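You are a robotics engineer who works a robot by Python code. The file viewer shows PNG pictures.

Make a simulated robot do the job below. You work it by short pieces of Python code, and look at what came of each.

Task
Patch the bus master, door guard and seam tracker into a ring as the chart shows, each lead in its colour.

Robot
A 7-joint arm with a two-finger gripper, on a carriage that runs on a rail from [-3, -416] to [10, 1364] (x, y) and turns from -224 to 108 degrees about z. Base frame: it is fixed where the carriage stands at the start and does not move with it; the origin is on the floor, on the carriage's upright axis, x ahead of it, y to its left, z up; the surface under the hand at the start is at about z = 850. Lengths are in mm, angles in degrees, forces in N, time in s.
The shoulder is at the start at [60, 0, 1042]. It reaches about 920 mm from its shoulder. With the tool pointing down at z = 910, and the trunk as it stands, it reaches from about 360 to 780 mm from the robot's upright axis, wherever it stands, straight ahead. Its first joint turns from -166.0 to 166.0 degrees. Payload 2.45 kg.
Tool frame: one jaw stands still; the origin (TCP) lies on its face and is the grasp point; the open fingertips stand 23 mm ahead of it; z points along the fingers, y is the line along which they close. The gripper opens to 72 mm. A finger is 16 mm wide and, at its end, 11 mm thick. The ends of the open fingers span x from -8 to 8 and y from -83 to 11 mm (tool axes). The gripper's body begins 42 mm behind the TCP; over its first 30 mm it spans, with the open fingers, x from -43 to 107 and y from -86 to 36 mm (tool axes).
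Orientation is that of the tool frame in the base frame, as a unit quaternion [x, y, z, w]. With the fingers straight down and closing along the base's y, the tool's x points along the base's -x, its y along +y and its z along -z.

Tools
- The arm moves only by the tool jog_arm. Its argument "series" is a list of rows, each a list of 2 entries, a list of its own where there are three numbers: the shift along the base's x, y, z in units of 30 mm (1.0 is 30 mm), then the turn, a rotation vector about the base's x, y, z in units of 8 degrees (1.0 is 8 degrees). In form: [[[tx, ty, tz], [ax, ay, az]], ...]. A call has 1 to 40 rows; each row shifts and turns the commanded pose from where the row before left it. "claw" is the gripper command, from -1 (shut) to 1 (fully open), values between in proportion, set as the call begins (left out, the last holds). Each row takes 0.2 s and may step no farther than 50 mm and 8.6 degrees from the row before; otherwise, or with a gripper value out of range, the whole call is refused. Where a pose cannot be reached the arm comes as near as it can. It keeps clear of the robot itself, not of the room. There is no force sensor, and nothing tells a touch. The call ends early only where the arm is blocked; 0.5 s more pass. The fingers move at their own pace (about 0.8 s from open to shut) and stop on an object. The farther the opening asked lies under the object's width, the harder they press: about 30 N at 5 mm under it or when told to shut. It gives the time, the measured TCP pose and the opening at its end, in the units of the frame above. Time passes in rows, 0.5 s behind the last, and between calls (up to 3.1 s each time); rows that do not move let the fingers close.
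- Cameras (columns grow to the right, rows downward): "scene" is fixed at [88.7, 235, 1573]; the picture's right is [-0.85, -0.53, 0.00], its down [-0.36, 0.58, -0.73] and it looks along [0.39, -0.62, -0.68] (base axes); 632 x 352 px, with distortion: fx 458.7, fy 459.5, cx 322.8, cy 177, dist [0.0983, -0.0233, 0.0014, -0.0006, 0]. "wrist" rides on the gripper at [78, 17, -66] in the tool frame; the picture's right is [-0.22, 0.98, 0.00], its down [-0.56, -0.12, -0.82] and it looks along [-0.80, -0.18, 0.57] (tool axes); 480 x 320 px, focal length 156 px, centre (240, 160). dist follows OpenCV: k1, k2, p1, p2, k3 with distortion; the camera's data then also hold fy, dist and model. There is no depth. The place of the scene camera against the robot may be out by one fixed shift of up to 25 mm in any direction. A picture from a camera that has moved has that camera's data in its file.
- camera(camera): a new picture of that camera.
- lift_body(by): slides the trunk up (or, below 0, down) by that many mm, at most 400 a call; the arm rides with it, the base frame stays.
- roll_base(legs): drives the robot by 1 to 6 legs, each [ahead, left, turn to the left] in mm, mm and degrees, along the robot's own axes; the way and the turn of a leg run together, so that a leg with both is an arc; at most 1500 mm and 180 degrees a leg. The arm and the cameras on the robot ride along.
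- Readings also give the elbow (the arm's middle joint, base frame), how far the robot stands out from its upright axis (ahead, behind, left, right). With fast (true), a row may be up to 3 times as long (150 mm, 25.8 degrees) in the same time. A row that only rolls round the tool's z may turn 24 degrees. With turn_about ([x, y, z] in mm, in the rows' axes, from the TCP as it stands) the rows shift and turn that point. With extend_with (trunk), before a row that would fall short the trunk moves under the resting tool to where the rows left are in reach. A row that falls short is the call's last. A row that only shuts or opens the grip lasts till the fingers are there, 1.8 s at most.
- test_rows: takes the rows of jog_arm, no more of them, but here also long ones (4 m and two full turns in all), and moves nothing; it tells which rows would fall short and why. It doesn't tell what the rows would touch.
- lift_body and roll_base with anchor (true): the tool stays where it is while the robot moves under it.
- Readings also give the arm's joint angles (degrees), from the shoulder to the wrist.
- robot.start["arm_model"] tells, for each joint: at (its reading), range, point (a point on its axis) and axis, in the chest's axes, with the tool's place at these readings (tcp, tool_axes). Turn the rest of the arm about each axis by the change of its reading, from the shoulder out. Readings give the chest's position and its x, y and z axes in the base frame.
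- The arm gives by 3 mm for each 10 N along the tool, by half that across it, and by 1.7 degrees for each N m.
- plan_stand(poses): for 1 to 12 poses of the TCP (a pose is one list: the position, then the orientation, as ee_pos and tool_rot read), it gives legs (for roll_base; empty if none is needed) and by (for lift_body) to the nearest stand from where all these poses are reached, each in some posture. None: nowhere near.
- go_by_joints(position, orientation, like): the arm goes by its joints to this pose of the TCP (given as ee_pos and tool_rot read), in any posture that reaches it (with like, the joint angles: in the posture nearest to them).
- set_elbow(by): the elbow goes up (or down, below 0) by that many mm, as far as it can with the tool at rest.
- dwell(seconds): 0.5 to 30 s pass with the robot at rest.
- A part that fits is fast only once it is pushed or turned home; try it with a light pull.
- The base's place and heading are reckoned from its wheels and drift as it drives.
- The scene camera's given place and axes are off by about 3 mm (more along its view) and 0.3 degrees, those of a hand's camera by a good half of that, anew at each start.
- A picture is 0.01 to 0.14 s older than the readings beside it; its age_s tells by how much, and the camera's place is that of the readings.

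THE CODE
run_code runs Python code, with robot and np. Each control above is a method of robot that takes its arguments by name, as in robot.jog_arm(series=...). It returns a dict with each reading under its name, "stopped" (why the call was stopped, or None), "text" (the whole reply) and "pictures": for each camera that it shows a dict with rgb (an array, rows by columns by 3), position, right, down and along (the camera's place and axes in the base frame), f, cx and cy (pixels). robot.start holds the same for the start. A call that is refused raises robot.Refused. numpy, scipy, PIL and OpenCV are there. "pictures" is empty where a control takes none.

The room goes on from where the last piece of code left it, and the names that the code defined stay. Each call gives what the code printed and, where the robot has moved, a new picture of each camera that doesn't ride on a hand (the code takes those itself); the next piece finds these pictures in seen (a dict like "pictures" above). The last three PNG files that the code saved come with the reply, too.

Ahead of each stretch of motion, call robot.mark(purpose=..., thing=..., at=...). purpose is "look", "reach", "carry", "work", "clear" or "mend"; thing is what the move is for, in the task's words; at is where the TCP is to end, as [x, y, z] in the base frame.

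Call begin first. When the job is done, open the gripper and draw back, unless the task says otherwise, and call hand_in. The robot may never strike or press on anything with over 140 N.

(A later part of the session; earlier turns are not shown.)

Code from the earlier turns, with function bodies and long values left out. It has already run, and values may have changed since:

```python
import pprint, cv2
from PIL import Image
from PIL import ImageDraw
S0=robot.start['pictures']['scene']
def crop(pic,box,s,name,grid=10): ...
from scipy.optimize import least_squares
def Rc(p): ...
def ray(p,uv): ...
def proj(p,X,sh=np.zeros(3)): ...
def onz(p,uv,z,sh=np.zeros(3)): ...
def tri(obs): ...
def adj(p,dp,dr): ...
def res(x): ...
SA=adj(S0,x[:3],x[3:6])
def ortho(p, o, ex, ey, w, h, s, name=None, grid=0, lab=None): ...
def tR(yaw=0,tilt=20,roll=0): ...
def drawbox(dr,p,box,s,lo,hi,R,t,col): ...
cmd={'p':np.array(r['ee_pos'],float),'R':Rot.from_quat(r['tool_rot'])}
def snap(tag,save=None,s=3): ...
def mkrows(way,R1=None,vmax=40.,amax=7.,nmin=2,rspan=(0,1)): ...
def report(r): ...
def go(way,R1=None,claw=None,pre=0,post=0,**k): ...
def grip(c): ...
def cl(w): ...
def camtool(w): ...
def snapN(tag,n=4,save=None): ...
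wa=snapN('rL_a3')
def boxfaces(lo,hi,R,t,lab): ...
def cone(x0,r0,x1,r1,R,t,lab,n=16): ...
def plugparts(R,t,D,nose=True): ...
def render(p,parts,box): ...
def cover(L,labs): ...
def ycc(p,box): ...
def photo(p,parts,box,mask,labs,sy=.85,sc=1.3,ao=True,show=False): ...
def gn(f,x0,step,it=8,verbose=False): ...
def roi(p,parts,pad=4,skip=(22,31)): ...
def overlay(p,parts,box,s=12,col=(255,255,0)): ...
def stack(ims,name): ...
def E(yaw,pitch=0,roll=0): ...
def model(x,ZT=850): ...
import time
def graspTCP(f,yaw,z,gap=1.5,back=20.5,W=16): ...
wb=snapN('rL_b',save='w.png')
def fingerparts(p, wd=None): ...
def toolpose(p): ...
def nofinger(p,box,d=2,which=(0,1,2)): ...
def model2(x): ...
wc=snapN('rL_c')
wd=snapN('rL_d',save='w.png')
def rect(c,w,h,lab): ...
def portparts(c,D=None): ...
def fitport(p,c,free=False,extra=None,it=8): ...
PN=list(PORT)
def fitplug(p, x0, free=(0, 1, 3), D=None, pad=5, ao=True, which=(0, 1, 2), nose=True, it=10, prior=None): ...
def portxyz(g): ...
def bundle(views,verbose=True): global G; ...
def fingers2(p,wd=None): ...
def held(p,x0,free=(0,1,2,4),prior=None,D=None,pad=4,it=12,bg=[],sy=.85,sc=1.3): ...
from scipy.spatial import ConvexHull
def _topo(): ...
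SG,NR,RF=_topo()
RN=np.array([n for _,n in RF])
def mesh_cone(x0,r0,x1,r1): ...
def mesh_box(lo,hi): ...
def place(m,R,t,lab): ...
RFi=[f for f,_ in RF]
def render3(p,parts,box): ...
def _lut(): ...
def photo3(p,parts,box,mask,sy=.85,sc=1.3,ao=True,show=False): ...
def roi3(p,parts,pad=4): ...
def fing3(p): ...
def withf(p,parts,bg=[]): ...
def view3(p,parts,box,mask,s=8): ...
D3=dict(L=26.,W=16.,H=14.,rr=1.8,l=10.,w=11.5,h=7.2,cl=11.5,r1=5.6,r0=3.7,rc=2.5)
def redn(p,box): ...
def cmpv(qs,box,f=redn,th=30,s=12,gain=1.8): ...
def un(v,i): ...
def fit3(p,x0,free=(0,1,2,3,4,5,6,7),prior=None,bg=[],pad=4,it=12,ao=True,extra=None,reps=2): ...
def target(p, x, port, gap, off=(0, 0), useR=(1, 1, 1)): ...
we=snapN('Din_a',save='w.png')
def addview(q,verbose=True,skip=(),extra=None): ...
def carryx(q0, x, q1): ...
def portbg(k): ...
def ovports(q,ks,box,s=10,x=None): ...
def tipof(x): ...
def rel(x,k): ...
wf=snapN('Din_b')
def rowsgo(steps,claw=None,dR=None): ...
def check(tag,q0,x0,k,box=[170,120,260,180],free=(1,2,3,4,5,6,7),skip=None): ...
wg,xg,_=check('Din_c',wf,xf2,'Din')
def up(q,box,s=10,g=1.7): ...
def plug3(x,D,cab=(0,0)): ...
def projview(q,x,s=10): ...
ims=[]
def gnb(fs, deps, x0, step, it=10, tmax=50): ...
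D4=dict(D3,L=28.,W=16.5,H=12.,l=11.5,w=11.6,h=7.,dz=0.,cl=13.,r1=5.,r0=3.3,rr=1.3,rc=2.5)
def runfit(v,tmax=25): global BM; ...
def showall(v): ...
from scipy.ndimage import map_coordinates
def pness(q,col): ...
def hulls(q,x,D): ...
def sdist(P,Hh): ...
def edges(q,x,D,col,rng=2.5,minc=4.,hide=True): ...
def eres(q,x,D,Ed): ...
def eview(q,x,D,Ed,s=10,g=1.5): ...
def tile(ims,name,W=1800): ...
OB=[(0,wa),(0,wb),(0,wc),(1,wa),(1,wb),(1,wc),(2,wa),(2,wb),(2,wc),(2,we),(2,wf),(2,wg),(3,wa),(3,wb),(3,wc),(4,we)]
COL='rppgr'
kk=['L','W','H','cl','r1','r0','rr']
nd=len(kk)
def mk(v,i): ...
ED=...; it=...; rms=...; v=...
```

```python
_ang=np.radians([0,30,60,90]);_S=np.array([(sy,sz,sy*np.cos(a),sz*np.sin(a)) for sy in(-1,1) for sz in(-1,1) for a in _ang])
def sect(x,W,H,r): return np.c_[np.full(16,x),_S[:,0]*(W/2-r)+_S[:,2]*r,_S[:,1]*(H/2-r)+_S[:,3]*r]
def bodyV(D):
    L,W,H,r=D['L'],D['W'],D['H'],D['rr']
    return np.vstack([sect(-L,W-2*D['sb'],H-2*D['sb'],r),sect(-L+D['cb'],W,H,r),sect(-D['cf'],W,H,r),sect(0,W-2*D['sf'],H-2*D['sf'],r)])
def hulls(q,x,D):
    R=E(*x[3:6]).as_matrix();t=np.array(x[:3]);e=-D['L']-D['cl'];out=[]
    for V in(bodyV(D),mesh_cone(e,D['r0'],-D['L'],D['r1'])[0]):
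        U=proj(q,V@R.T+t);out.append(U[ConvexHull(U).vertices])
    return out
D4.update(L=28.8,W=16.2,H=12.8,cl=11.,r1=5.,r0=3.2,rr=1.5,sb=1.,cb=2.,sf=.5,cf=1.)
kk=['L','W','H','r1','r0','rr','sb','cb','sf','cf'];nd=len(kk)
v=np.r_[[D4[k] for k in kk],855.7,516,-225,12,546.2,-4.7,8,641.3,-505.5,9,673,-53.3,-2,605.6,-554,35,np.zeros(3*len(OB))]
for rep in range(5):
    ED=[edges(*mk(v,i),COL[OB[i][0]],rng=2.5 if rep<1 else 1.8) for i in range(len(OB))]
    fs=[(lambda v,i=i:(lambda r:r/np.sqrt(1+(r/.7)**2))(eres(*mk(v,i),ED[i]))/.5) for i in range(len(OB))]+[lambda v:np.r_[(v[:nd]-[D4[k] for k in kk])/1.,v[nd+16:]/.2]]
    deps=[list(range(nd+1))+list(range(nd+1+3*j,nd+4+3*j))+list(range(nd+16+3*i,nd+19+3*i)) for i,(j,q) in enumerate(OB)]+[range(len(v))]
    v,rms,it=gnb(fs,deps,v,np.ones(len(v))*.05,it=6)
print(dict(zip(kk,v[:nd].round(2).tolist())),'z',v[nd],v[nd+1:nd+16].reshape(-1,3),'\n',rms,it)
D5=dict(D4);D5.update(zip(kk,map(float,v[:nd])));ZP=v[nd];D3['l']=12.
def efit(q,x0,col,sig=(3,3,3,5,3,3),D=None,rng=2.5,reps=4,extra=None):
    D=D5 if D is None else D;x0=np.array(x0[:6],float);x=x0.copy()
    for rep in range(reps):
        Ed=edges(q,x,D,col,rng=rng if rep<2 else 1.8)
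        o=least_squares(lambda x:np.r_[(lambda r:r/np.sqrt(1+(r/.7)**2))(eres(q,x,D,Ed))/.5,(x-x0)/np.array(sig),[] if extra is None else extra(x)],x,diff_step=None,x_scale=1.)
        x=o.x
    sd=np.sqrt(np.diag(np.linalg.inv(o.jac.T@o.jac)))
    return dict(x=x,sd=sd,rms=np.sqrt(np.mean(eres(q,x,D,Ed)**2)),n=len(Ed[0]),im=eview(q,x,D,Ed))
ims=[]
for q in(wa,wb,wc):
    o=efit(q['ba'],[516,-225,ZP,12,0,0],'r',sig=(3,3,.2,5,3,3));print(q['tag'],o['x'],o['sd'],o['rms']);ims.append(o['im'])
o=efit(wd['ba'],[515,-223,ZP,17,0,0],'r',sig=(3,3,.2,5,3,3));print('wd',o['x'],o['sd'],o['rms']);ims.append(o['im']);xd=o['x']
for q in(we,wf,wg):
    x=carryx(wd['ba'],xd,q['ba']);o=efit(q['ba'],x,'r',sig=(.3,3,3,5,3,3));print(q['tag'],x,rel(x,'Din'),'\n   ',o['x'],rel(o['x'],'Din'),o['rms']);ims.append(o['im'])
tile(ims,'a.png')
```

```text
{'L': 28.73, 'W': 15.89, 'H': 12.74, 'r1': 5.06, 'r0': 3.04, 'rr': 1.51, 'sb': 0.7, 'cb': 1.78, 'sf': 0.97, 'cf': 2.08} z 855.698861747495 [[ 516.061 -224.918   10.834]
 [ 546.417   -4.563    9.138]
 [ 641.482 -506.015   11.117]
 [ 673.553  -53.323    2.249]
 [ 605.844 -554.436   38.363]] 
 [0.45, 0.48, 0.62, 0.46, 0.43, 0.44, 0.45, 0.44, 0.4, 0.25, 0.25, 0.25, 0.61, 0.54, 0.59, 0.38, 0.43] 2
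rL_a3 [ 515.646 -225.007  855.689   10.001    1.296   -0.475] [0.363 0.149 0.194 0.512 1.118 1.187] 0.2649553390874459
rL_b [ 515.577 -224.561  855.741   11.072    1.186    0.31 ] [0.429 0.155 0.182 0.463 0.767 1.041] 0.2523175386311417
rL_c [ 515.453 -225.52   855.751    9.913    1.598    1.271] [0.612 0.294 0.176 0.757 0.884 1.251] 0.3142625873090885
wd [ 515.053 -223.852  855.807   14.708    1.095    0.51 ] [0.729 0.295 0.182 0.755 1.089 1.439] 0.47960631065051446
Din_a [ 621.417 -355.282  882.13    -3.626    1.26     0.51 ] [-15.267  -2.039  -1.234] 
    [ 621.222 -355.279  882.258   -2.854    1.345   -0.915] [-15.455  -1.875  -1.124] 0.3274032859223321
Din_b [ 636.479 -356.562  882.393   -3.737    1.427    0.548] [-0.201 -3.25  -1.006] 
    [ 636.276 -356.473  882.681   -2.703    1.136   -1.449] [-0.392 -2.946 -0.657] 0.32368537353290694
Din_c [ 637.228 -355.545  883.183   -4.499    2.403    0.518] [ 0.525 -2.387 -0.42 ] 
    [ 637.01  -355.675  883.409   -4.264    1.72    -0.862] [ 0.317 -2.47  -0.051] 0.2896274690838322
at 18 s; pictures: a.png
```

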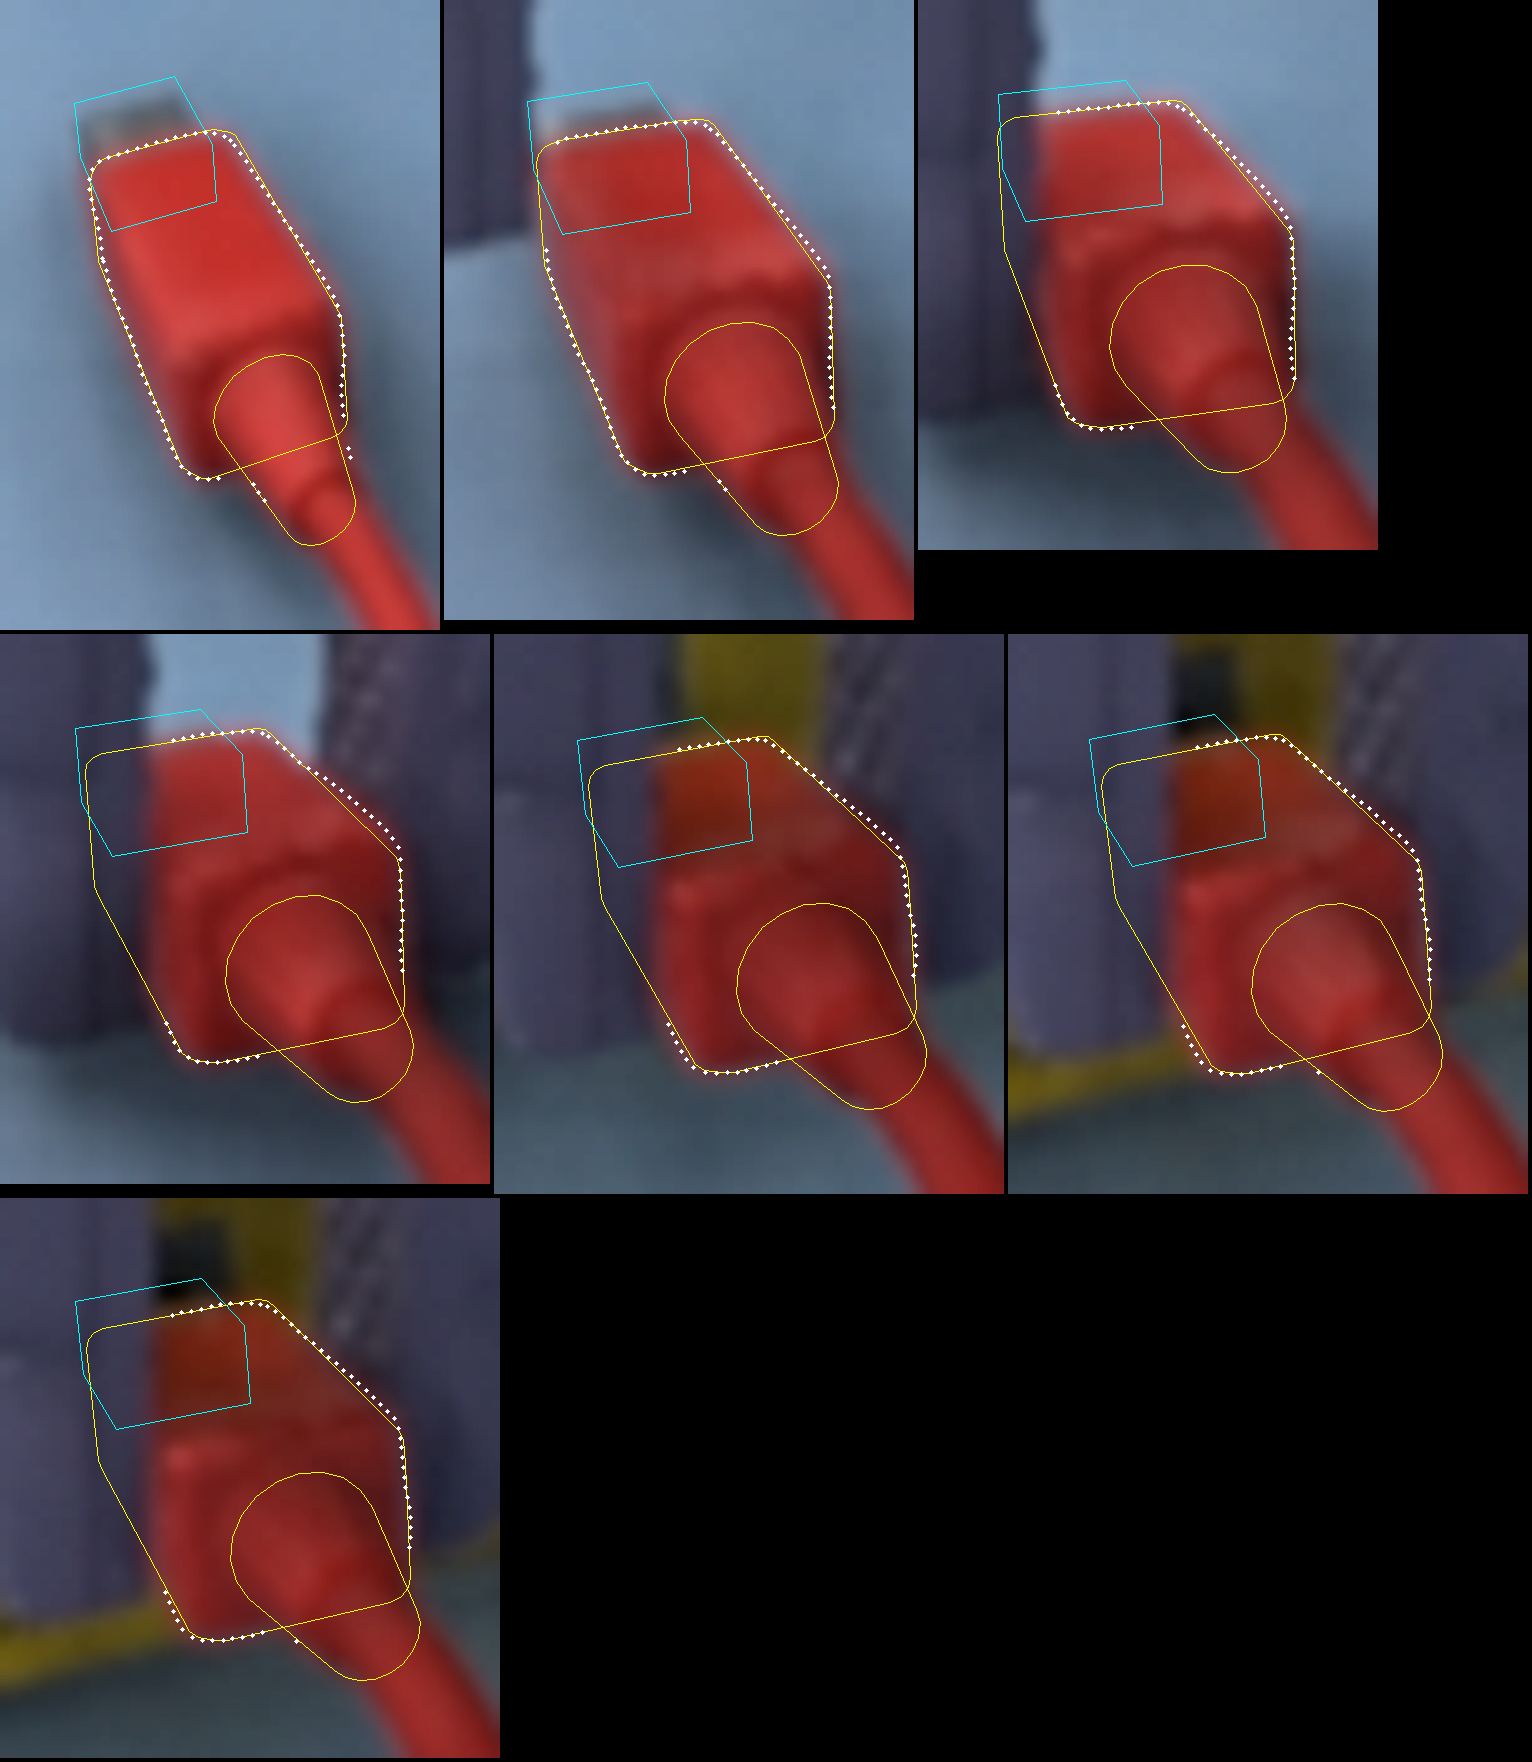

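```python
dR=E(2.3);tipv=np.array([33.,-8.5,-18.5])
d=np.array([-9.8,1.5,.1])+(tipv-dR.apply(tipv));print(d)
robot.mark(purpose='mend',thing='red plug into door guard IN',at=list(map(float,cmd['p']+d)))
r=go([cmd['p']+[-7.5,0,0],cmd['p']+d],dR*cmd['R'],vmax=5,rspan=(.5,1))
def check(tag,q0,x0,k,col,box=[170,120,260,180],sig=(.3,3,3,5,3,3),name='b.png'):
    q=snapN(tag);addview(q,False,skip=(k,));t=toolpose(adj(q,q['d'][:3],q['d'][3:]))[0];print('true-cmd',t-q['cp'],list(q['ports']))
    x=carryx(q0['ba'],x0,q['ba']);print('carried',x,'tip',rel(x,k))
    o=efit(q['ba'],x,col,sig=sig);print('fit    ',o['x'],'tip',rel(o['x'],k),round(o['rms'],2))
    stack([o['im'],ovports(q['ba'],PN,box)],name);return q,x,o['x']
wh,_,xh_=check('Din_d',wd,xd,'Din','r')
```

```text
[-10.115   0.169   0.1  ]
t 18.7 pos [615.7, -342.5, 901.9] err [ 0.556  1.988 -0.509] rerr [-0.181  0.176 -0.324] w 15.2 stop None
true-cmd [ 0.363  0.847 -0.569] ['Mout', 'Dout', 'Sin', 'Sout']
carried [ 637.245 -353.373  883.134   -1.666    1.197    0.356] tip [ 0.837  0.294 -0.07 ]
fit     [ 637.054 -353.531  883.234   -1.59     0.847   -1.914] tip [0.649 0.151 0.103] 0.32
at 19 s; pictures: scene, b.png
```

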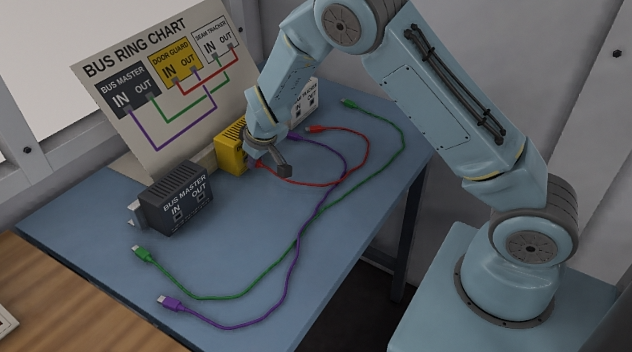

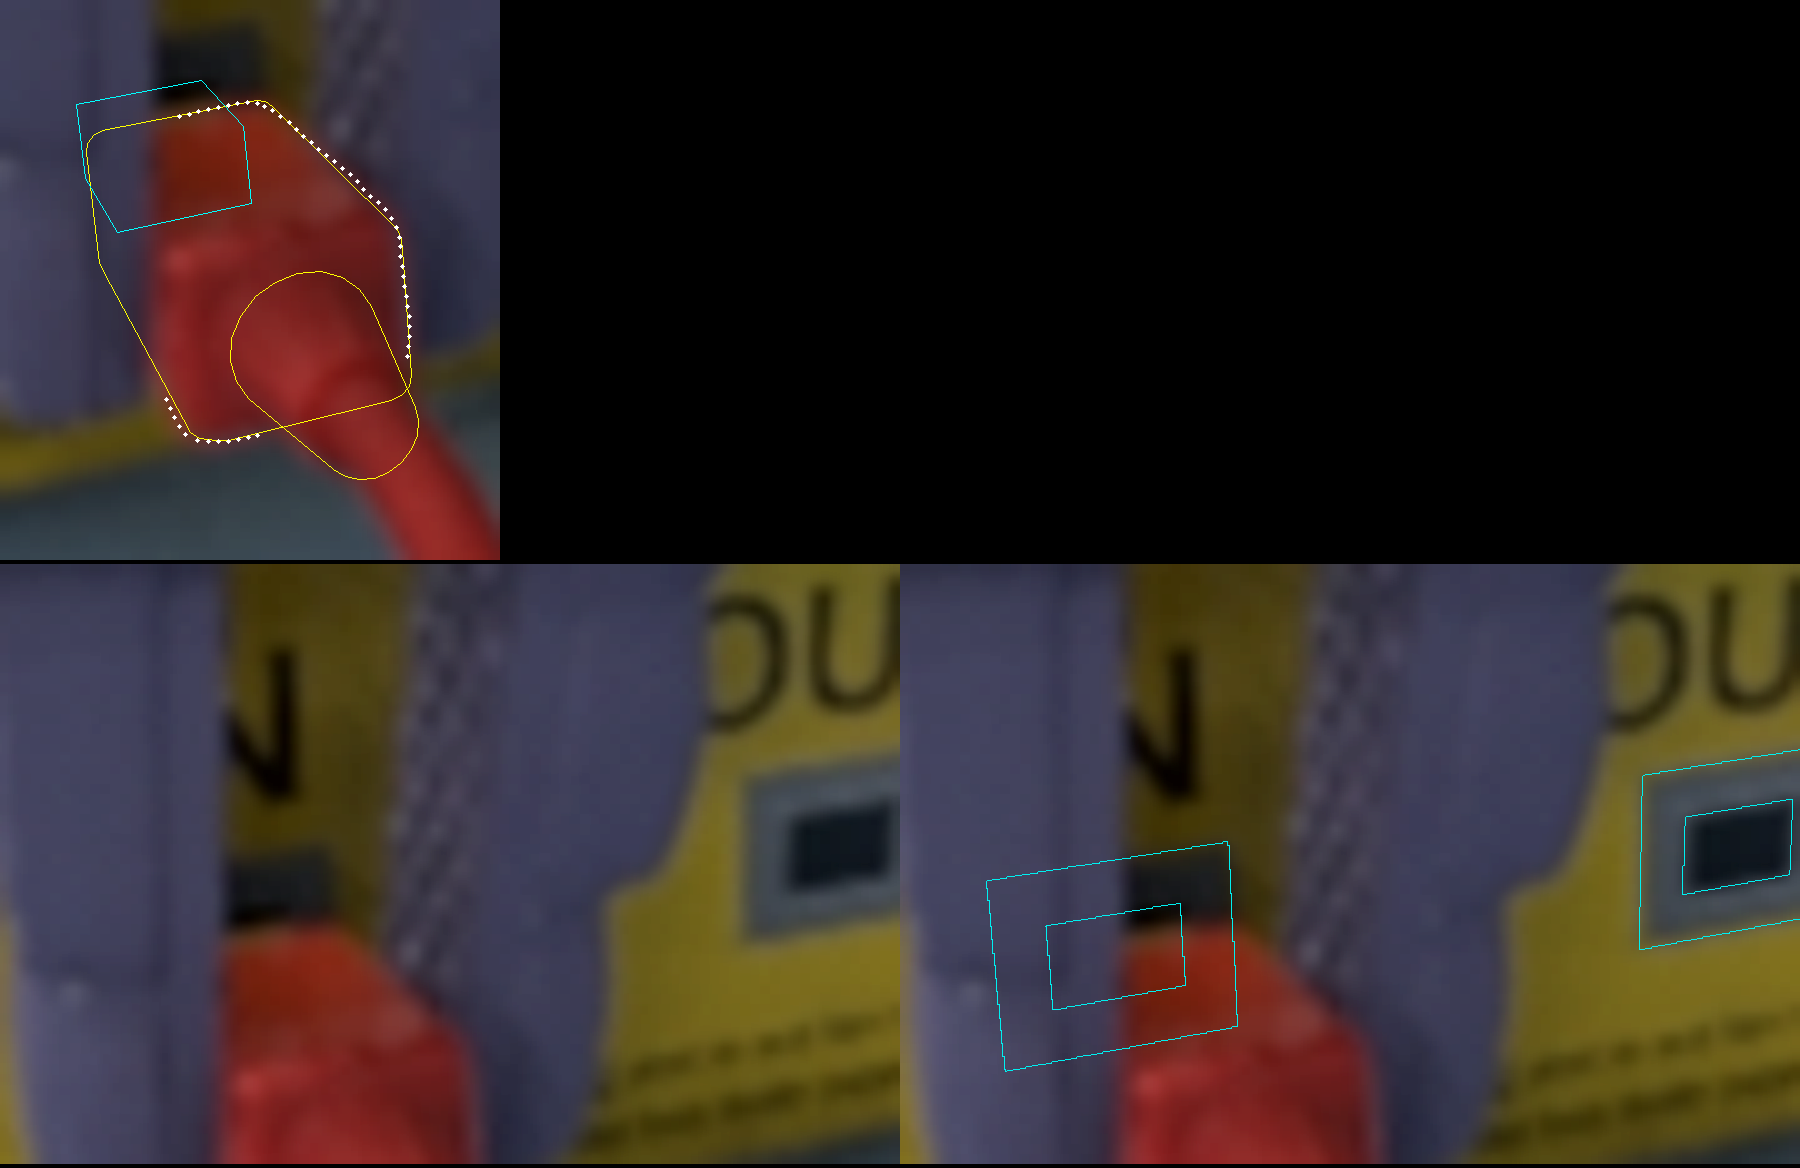

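```python
robot.mark(purpose='work',thing='red plug into door guard IN',at=list(map(float,cmd['p']+[14,0,0])))
r=rowsgo([(2,.2,0),(2.5,.1,0),(2.5,0,0)])
wi,_,xi=check('Din_e',wd,xd,'Din','r')
```

```text
t 19.5 pos [620.7, -342.5, 904.4] err [-1.444  1.688  1.991] rerr [-0.201  0.177 -0.212] w 15.2 stop None
true-cmd [-1.47   0.731  1.056] ['Mout', 'Dout', 'Sin', 'Sout']
carried [ 642.387 -353.145  884.73    -1.573    1.26     0.361] tip [5.855 0.637 1.517]
fit     [ 642.191 -353.119  885.258   -1.21     0.028   -1.244] tip [5.663 0.738 2.304] 0.25
at 19 s; pictures: scene, b.png
```

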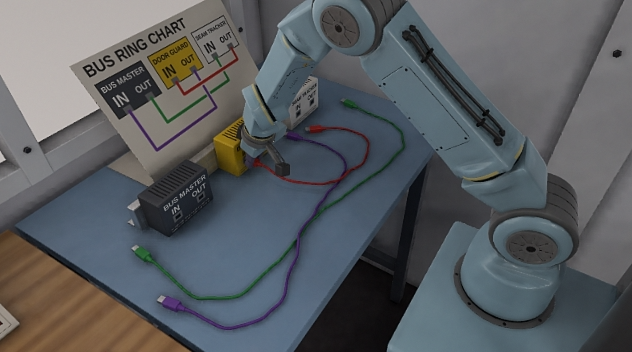

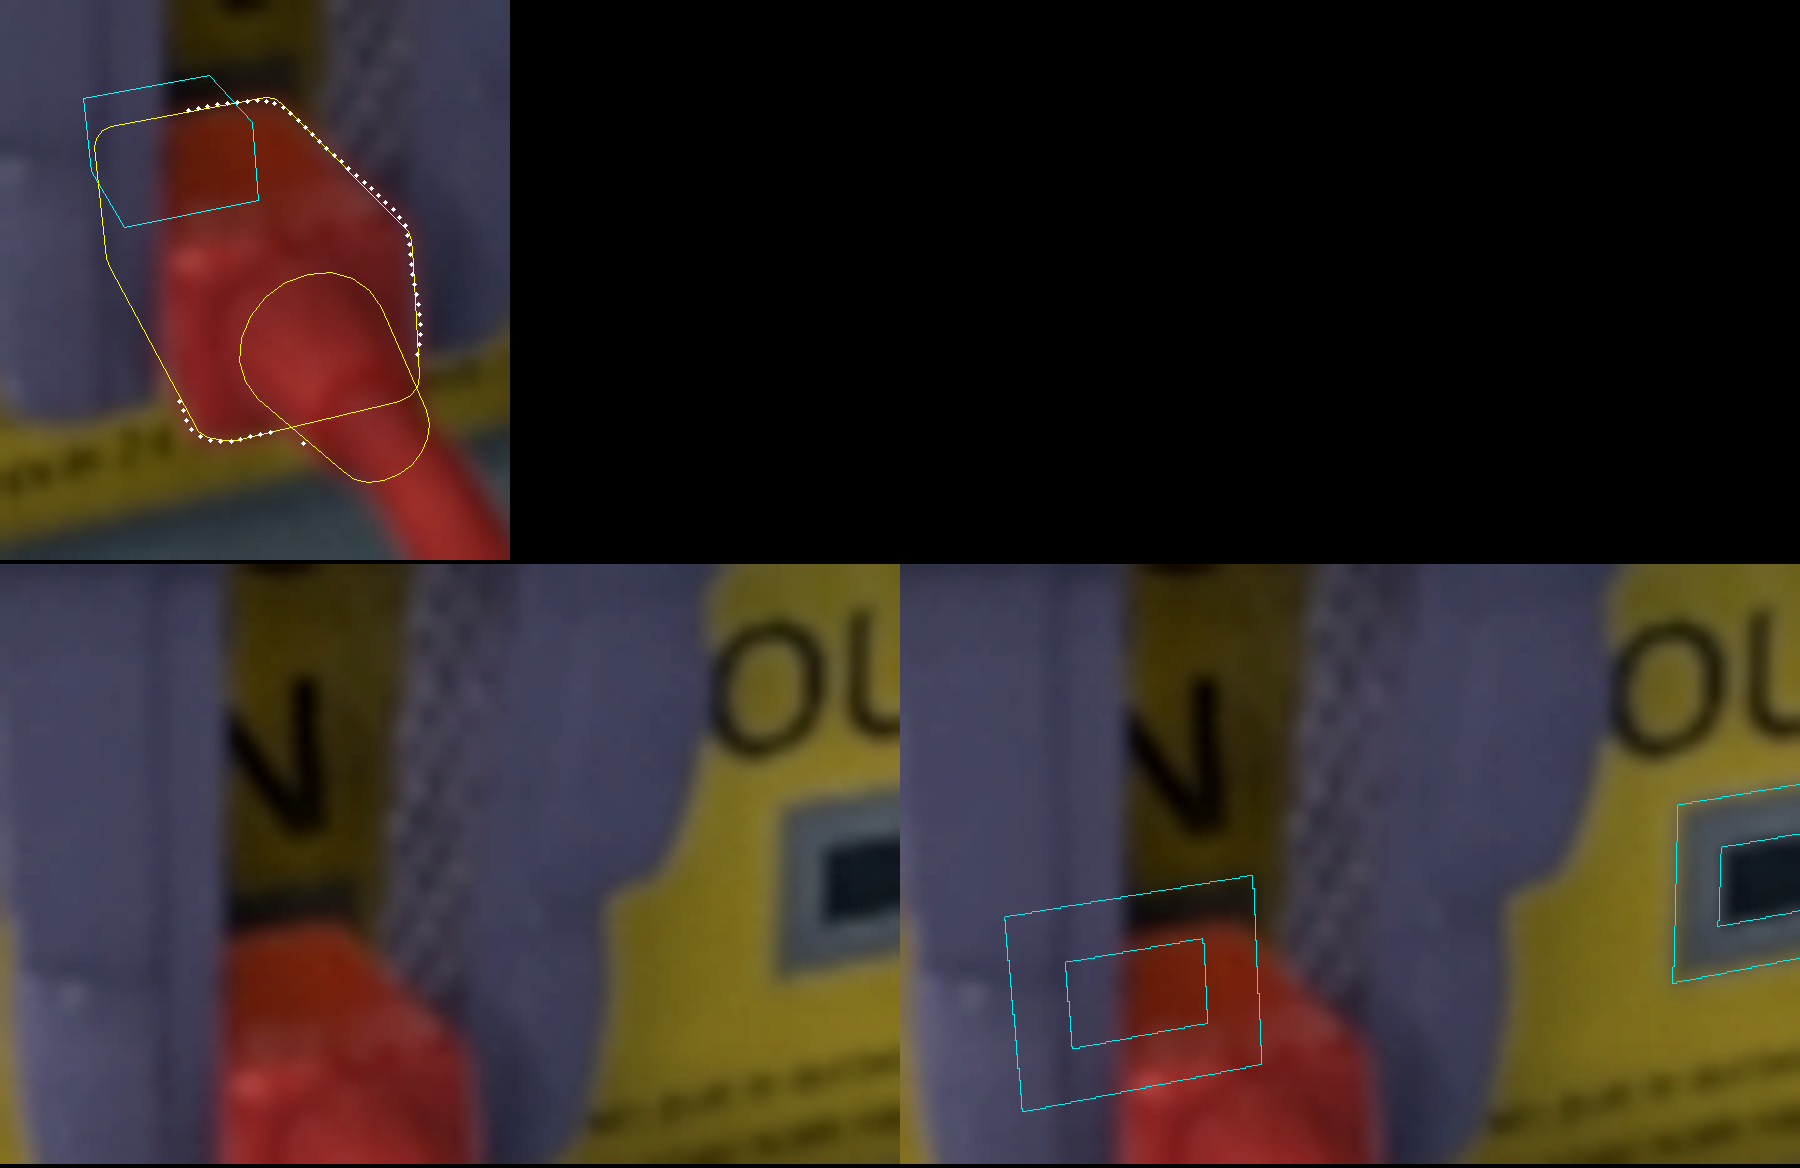

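```python
r=rowsgo([(2.5,.2,1.0),(2.5,0,.2),(2.5,0,0),(2,0,0)])
wj,_,xj=check('Din_f',wd,xd,'Din','r')
```

```text
t 20.5 pos [626.1, -344.4, 904.1] err [-5.544 -0.412  0.491] rerr [ 0.109  0.864 -0.511] w 15.2 stop None
true-cmd [-5.536  0.435  0.085] ['Mout', 'Dout', 'Sin', 'Sout']
carried [ 647.506 -353.279  884.645   -1.922    2.06     0.556] tip [10.936  0.574  1.326]
fit     [ 647.322 -353.61   885.005   -2.156    0.812   -0.437] tip [10.758  0.193  1.947] 0.29
at 21 s; pictures: scene, b.png
```

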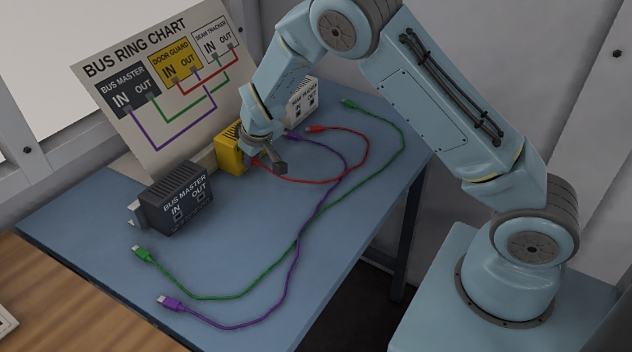

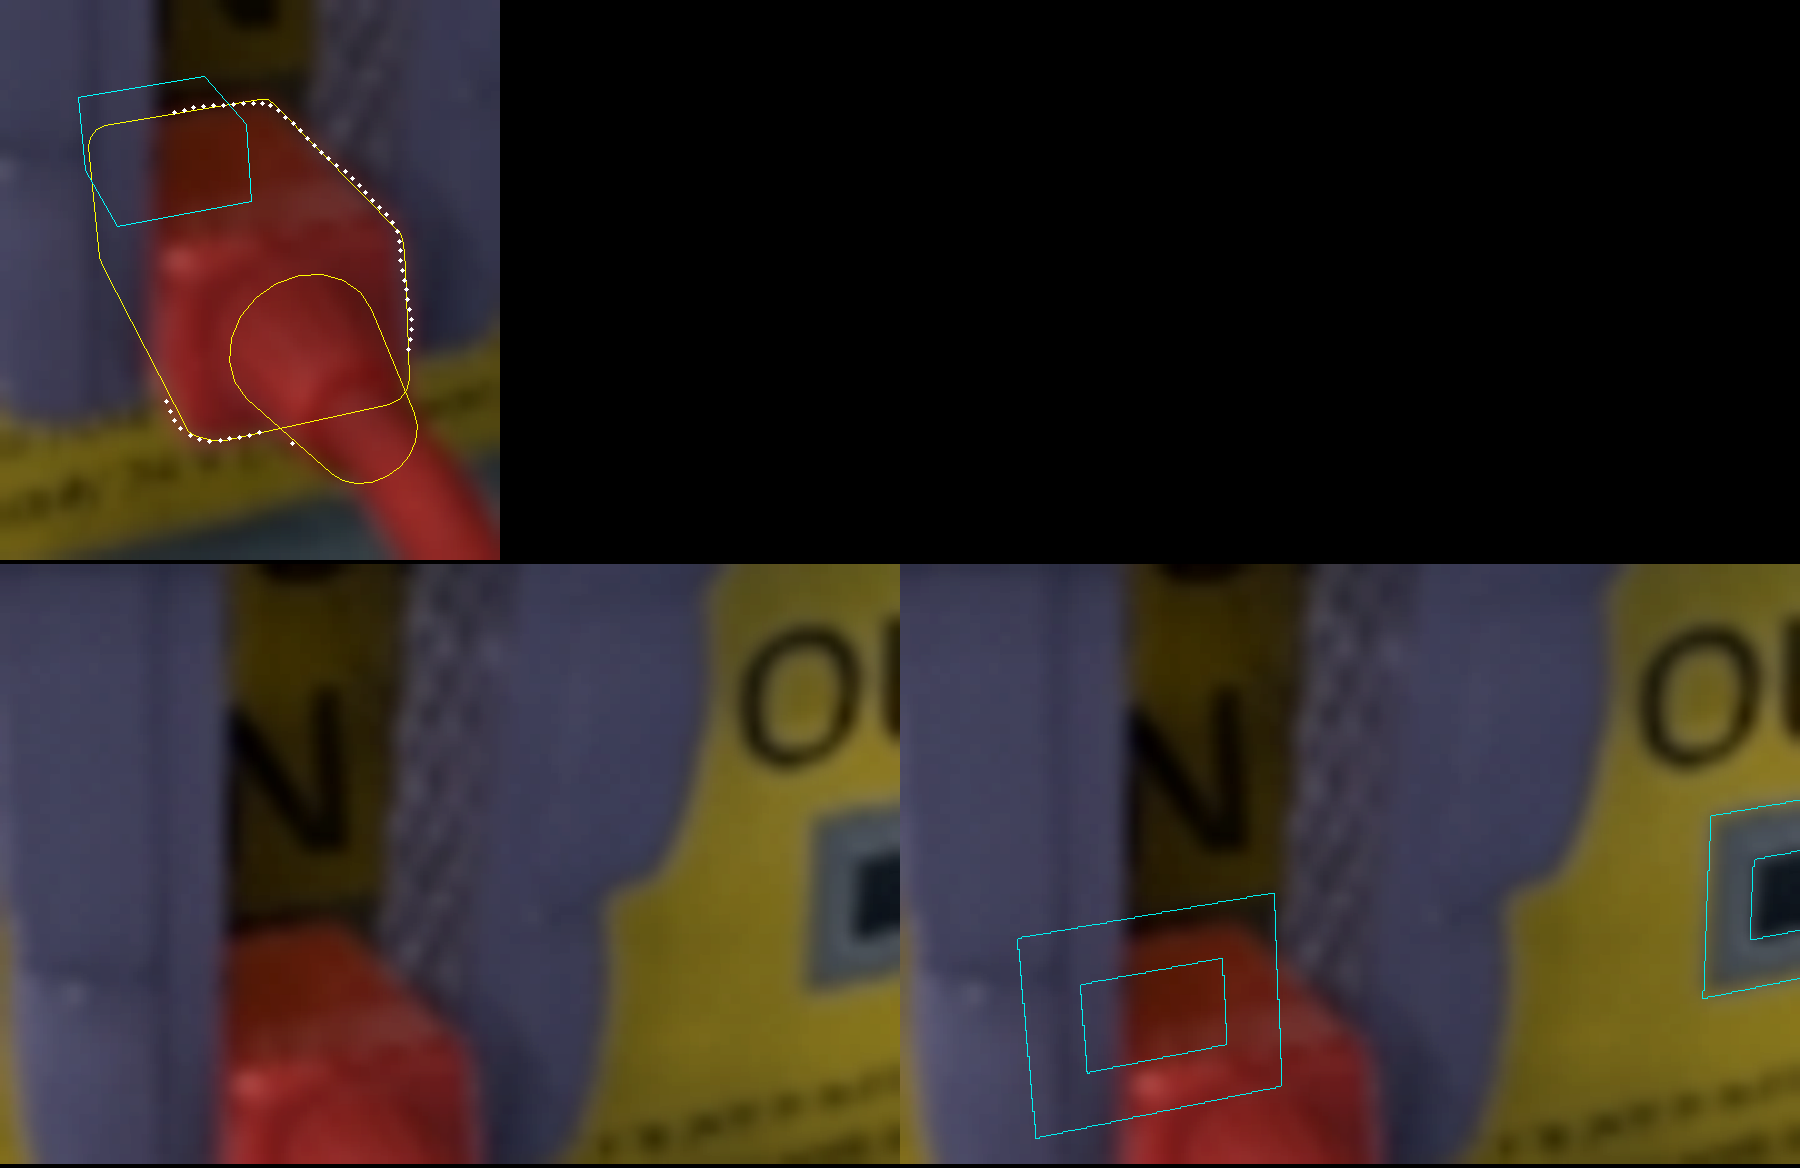

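```python
r=rowsgo([(1.2,0,0),(1.0,0,0)])
wk,_,xk=check('Din_g',wd,xd,'Din','r')
```

```text
t 21.2 pos [625.9, -343.9, 903.6] err [-7.944  0.088 -0.009] rerr [ 0.073  0.997 -0.282] w 15.2 stop None
true-cmd [-7.107  0.297  0.035] ['Mout', 'Dout', 'Sin', 'Sout']
carried [ 648.203 -353.316  884.565   -1.7      2.009    0.597] tip [11.699  0.534  1.146]
fit     [ 648.018 -353.677  884.965   -2.003    0.829   -0.008] tip [11.52   0.108  1.793] 0.27
at 21 s; pictures: scene, b.png
```

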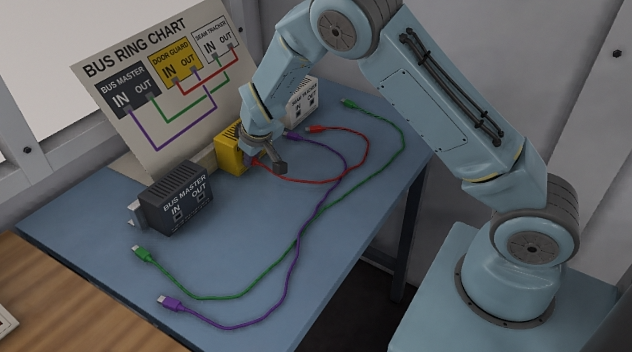

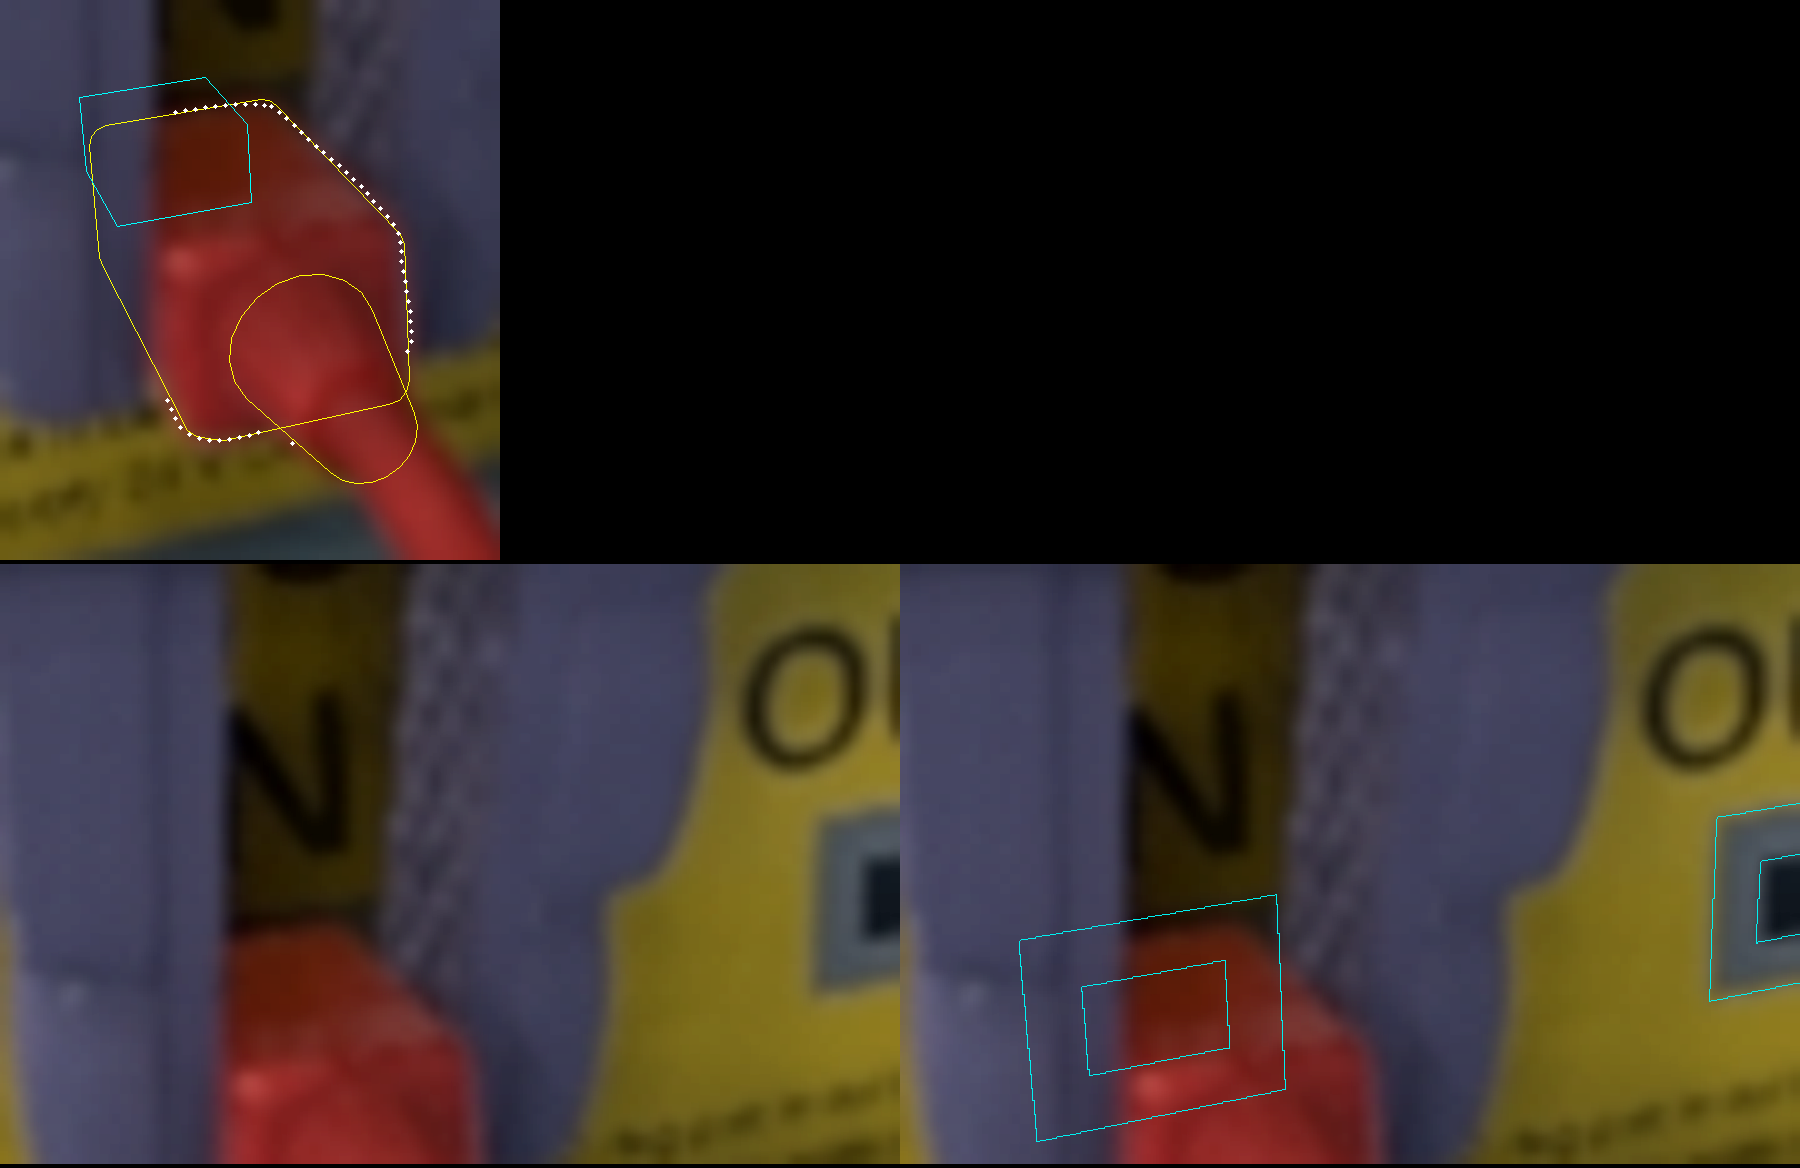

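```python
robot.mark(purpose='work',thing='light pull on red plug in door guard IN',at=list(map(float,cmd['p']+[-9.3,0,0])))
r=rowsgo([(-4,0,0),(-3.3,0,0),(-2,0,0)])
wl,_,xl=check('Din_h',wd,xd,'Din','r')
```

```text
t 22.0 pos [625.7, -344.1, 903.2] err [ 1.156 -0.112 -0.409] rerr [-0.014  0.19   0.058] w 15.2 stop None
true-cmd [ 2.005  0.088 -0.333] ['Mout', 'Dout', 'Sin', 'Sout']
carried [ 648.302 -353.458  884.526   -1.445    1.256    0.52 ] tip [11.728  0.489  1.322]
fit     [ 648.083 -353.711  884.939   -1.485    0.081   -0.755] tip [11.514  0.226  1.981] 0.26
at 22 s; pictures: scene, b.png
```

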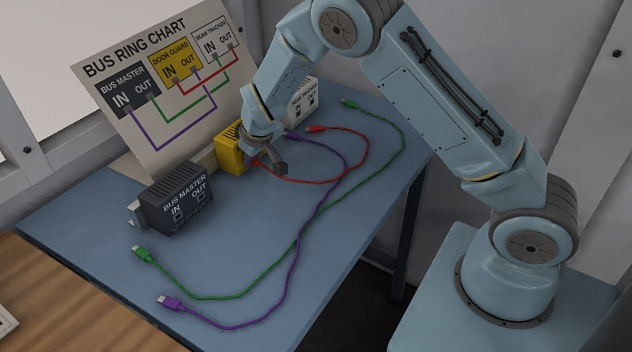

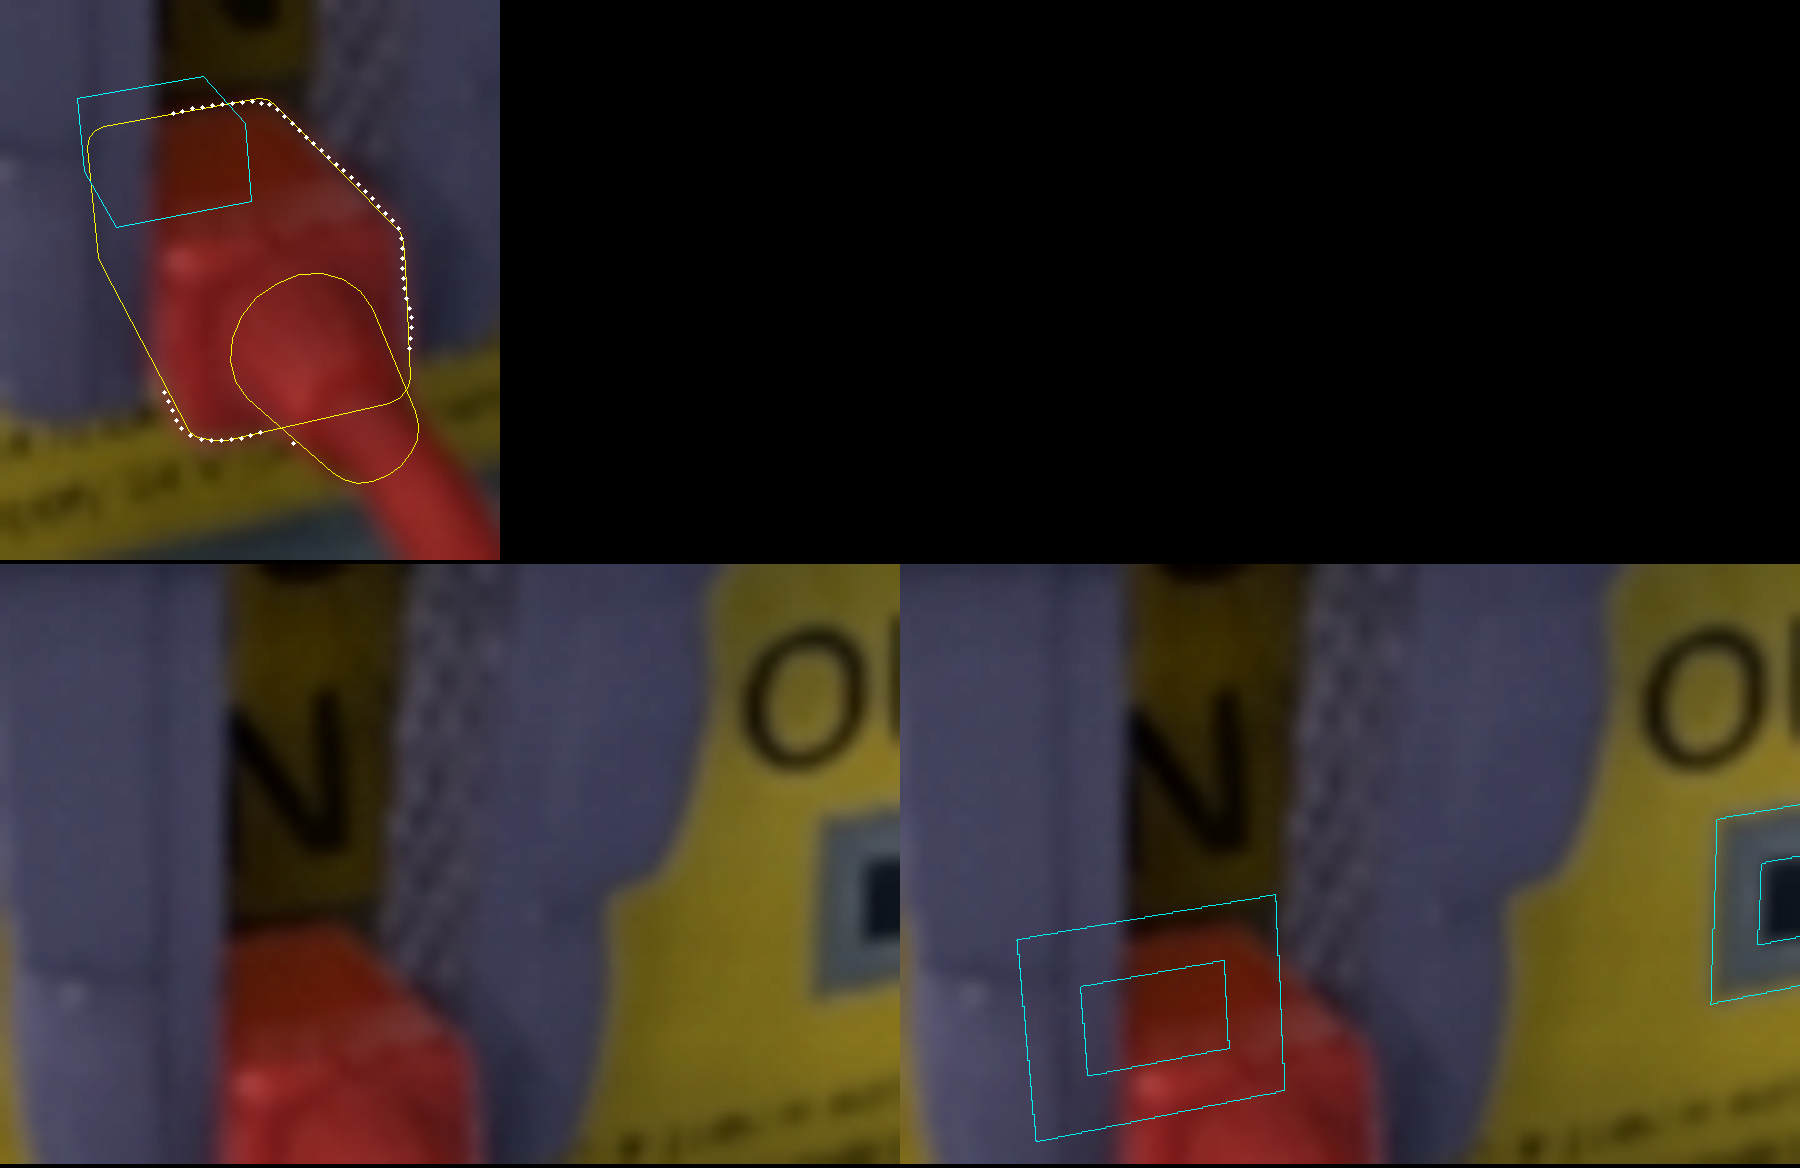

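```python
def SC(p): return adj(p,SA['position']-S0['position'],[0.04,.14,-.05])
S=SC(seen['scene']);box=(215,90,315,195);im=crop(S,box,11,None,0);im=Image.fromarray(np.clip(np.array(im)*1.5,0,255).astype(np.uint8));dr=ImageDraw.Draw(im)
t,Rq=toolpose(wl['ba'])
drawbox(dr,S,np.array(box[:2]),11,(-43,-35,-82),(-18,10,-45),Rq,t,(255,0,0))
drawbox(dr,S,np.array(box[:2]),11,(-18,-86,-72),(18,32,-42),Rq,t,(0,255,0))
im.save('a.png')
ortho(wl['ba'],(648,-325,945),(0,-1,0),(0,0,-1),350,110,5,'c.png',10)
```

```text
at 22 s; pictures: a.png, c.png
```

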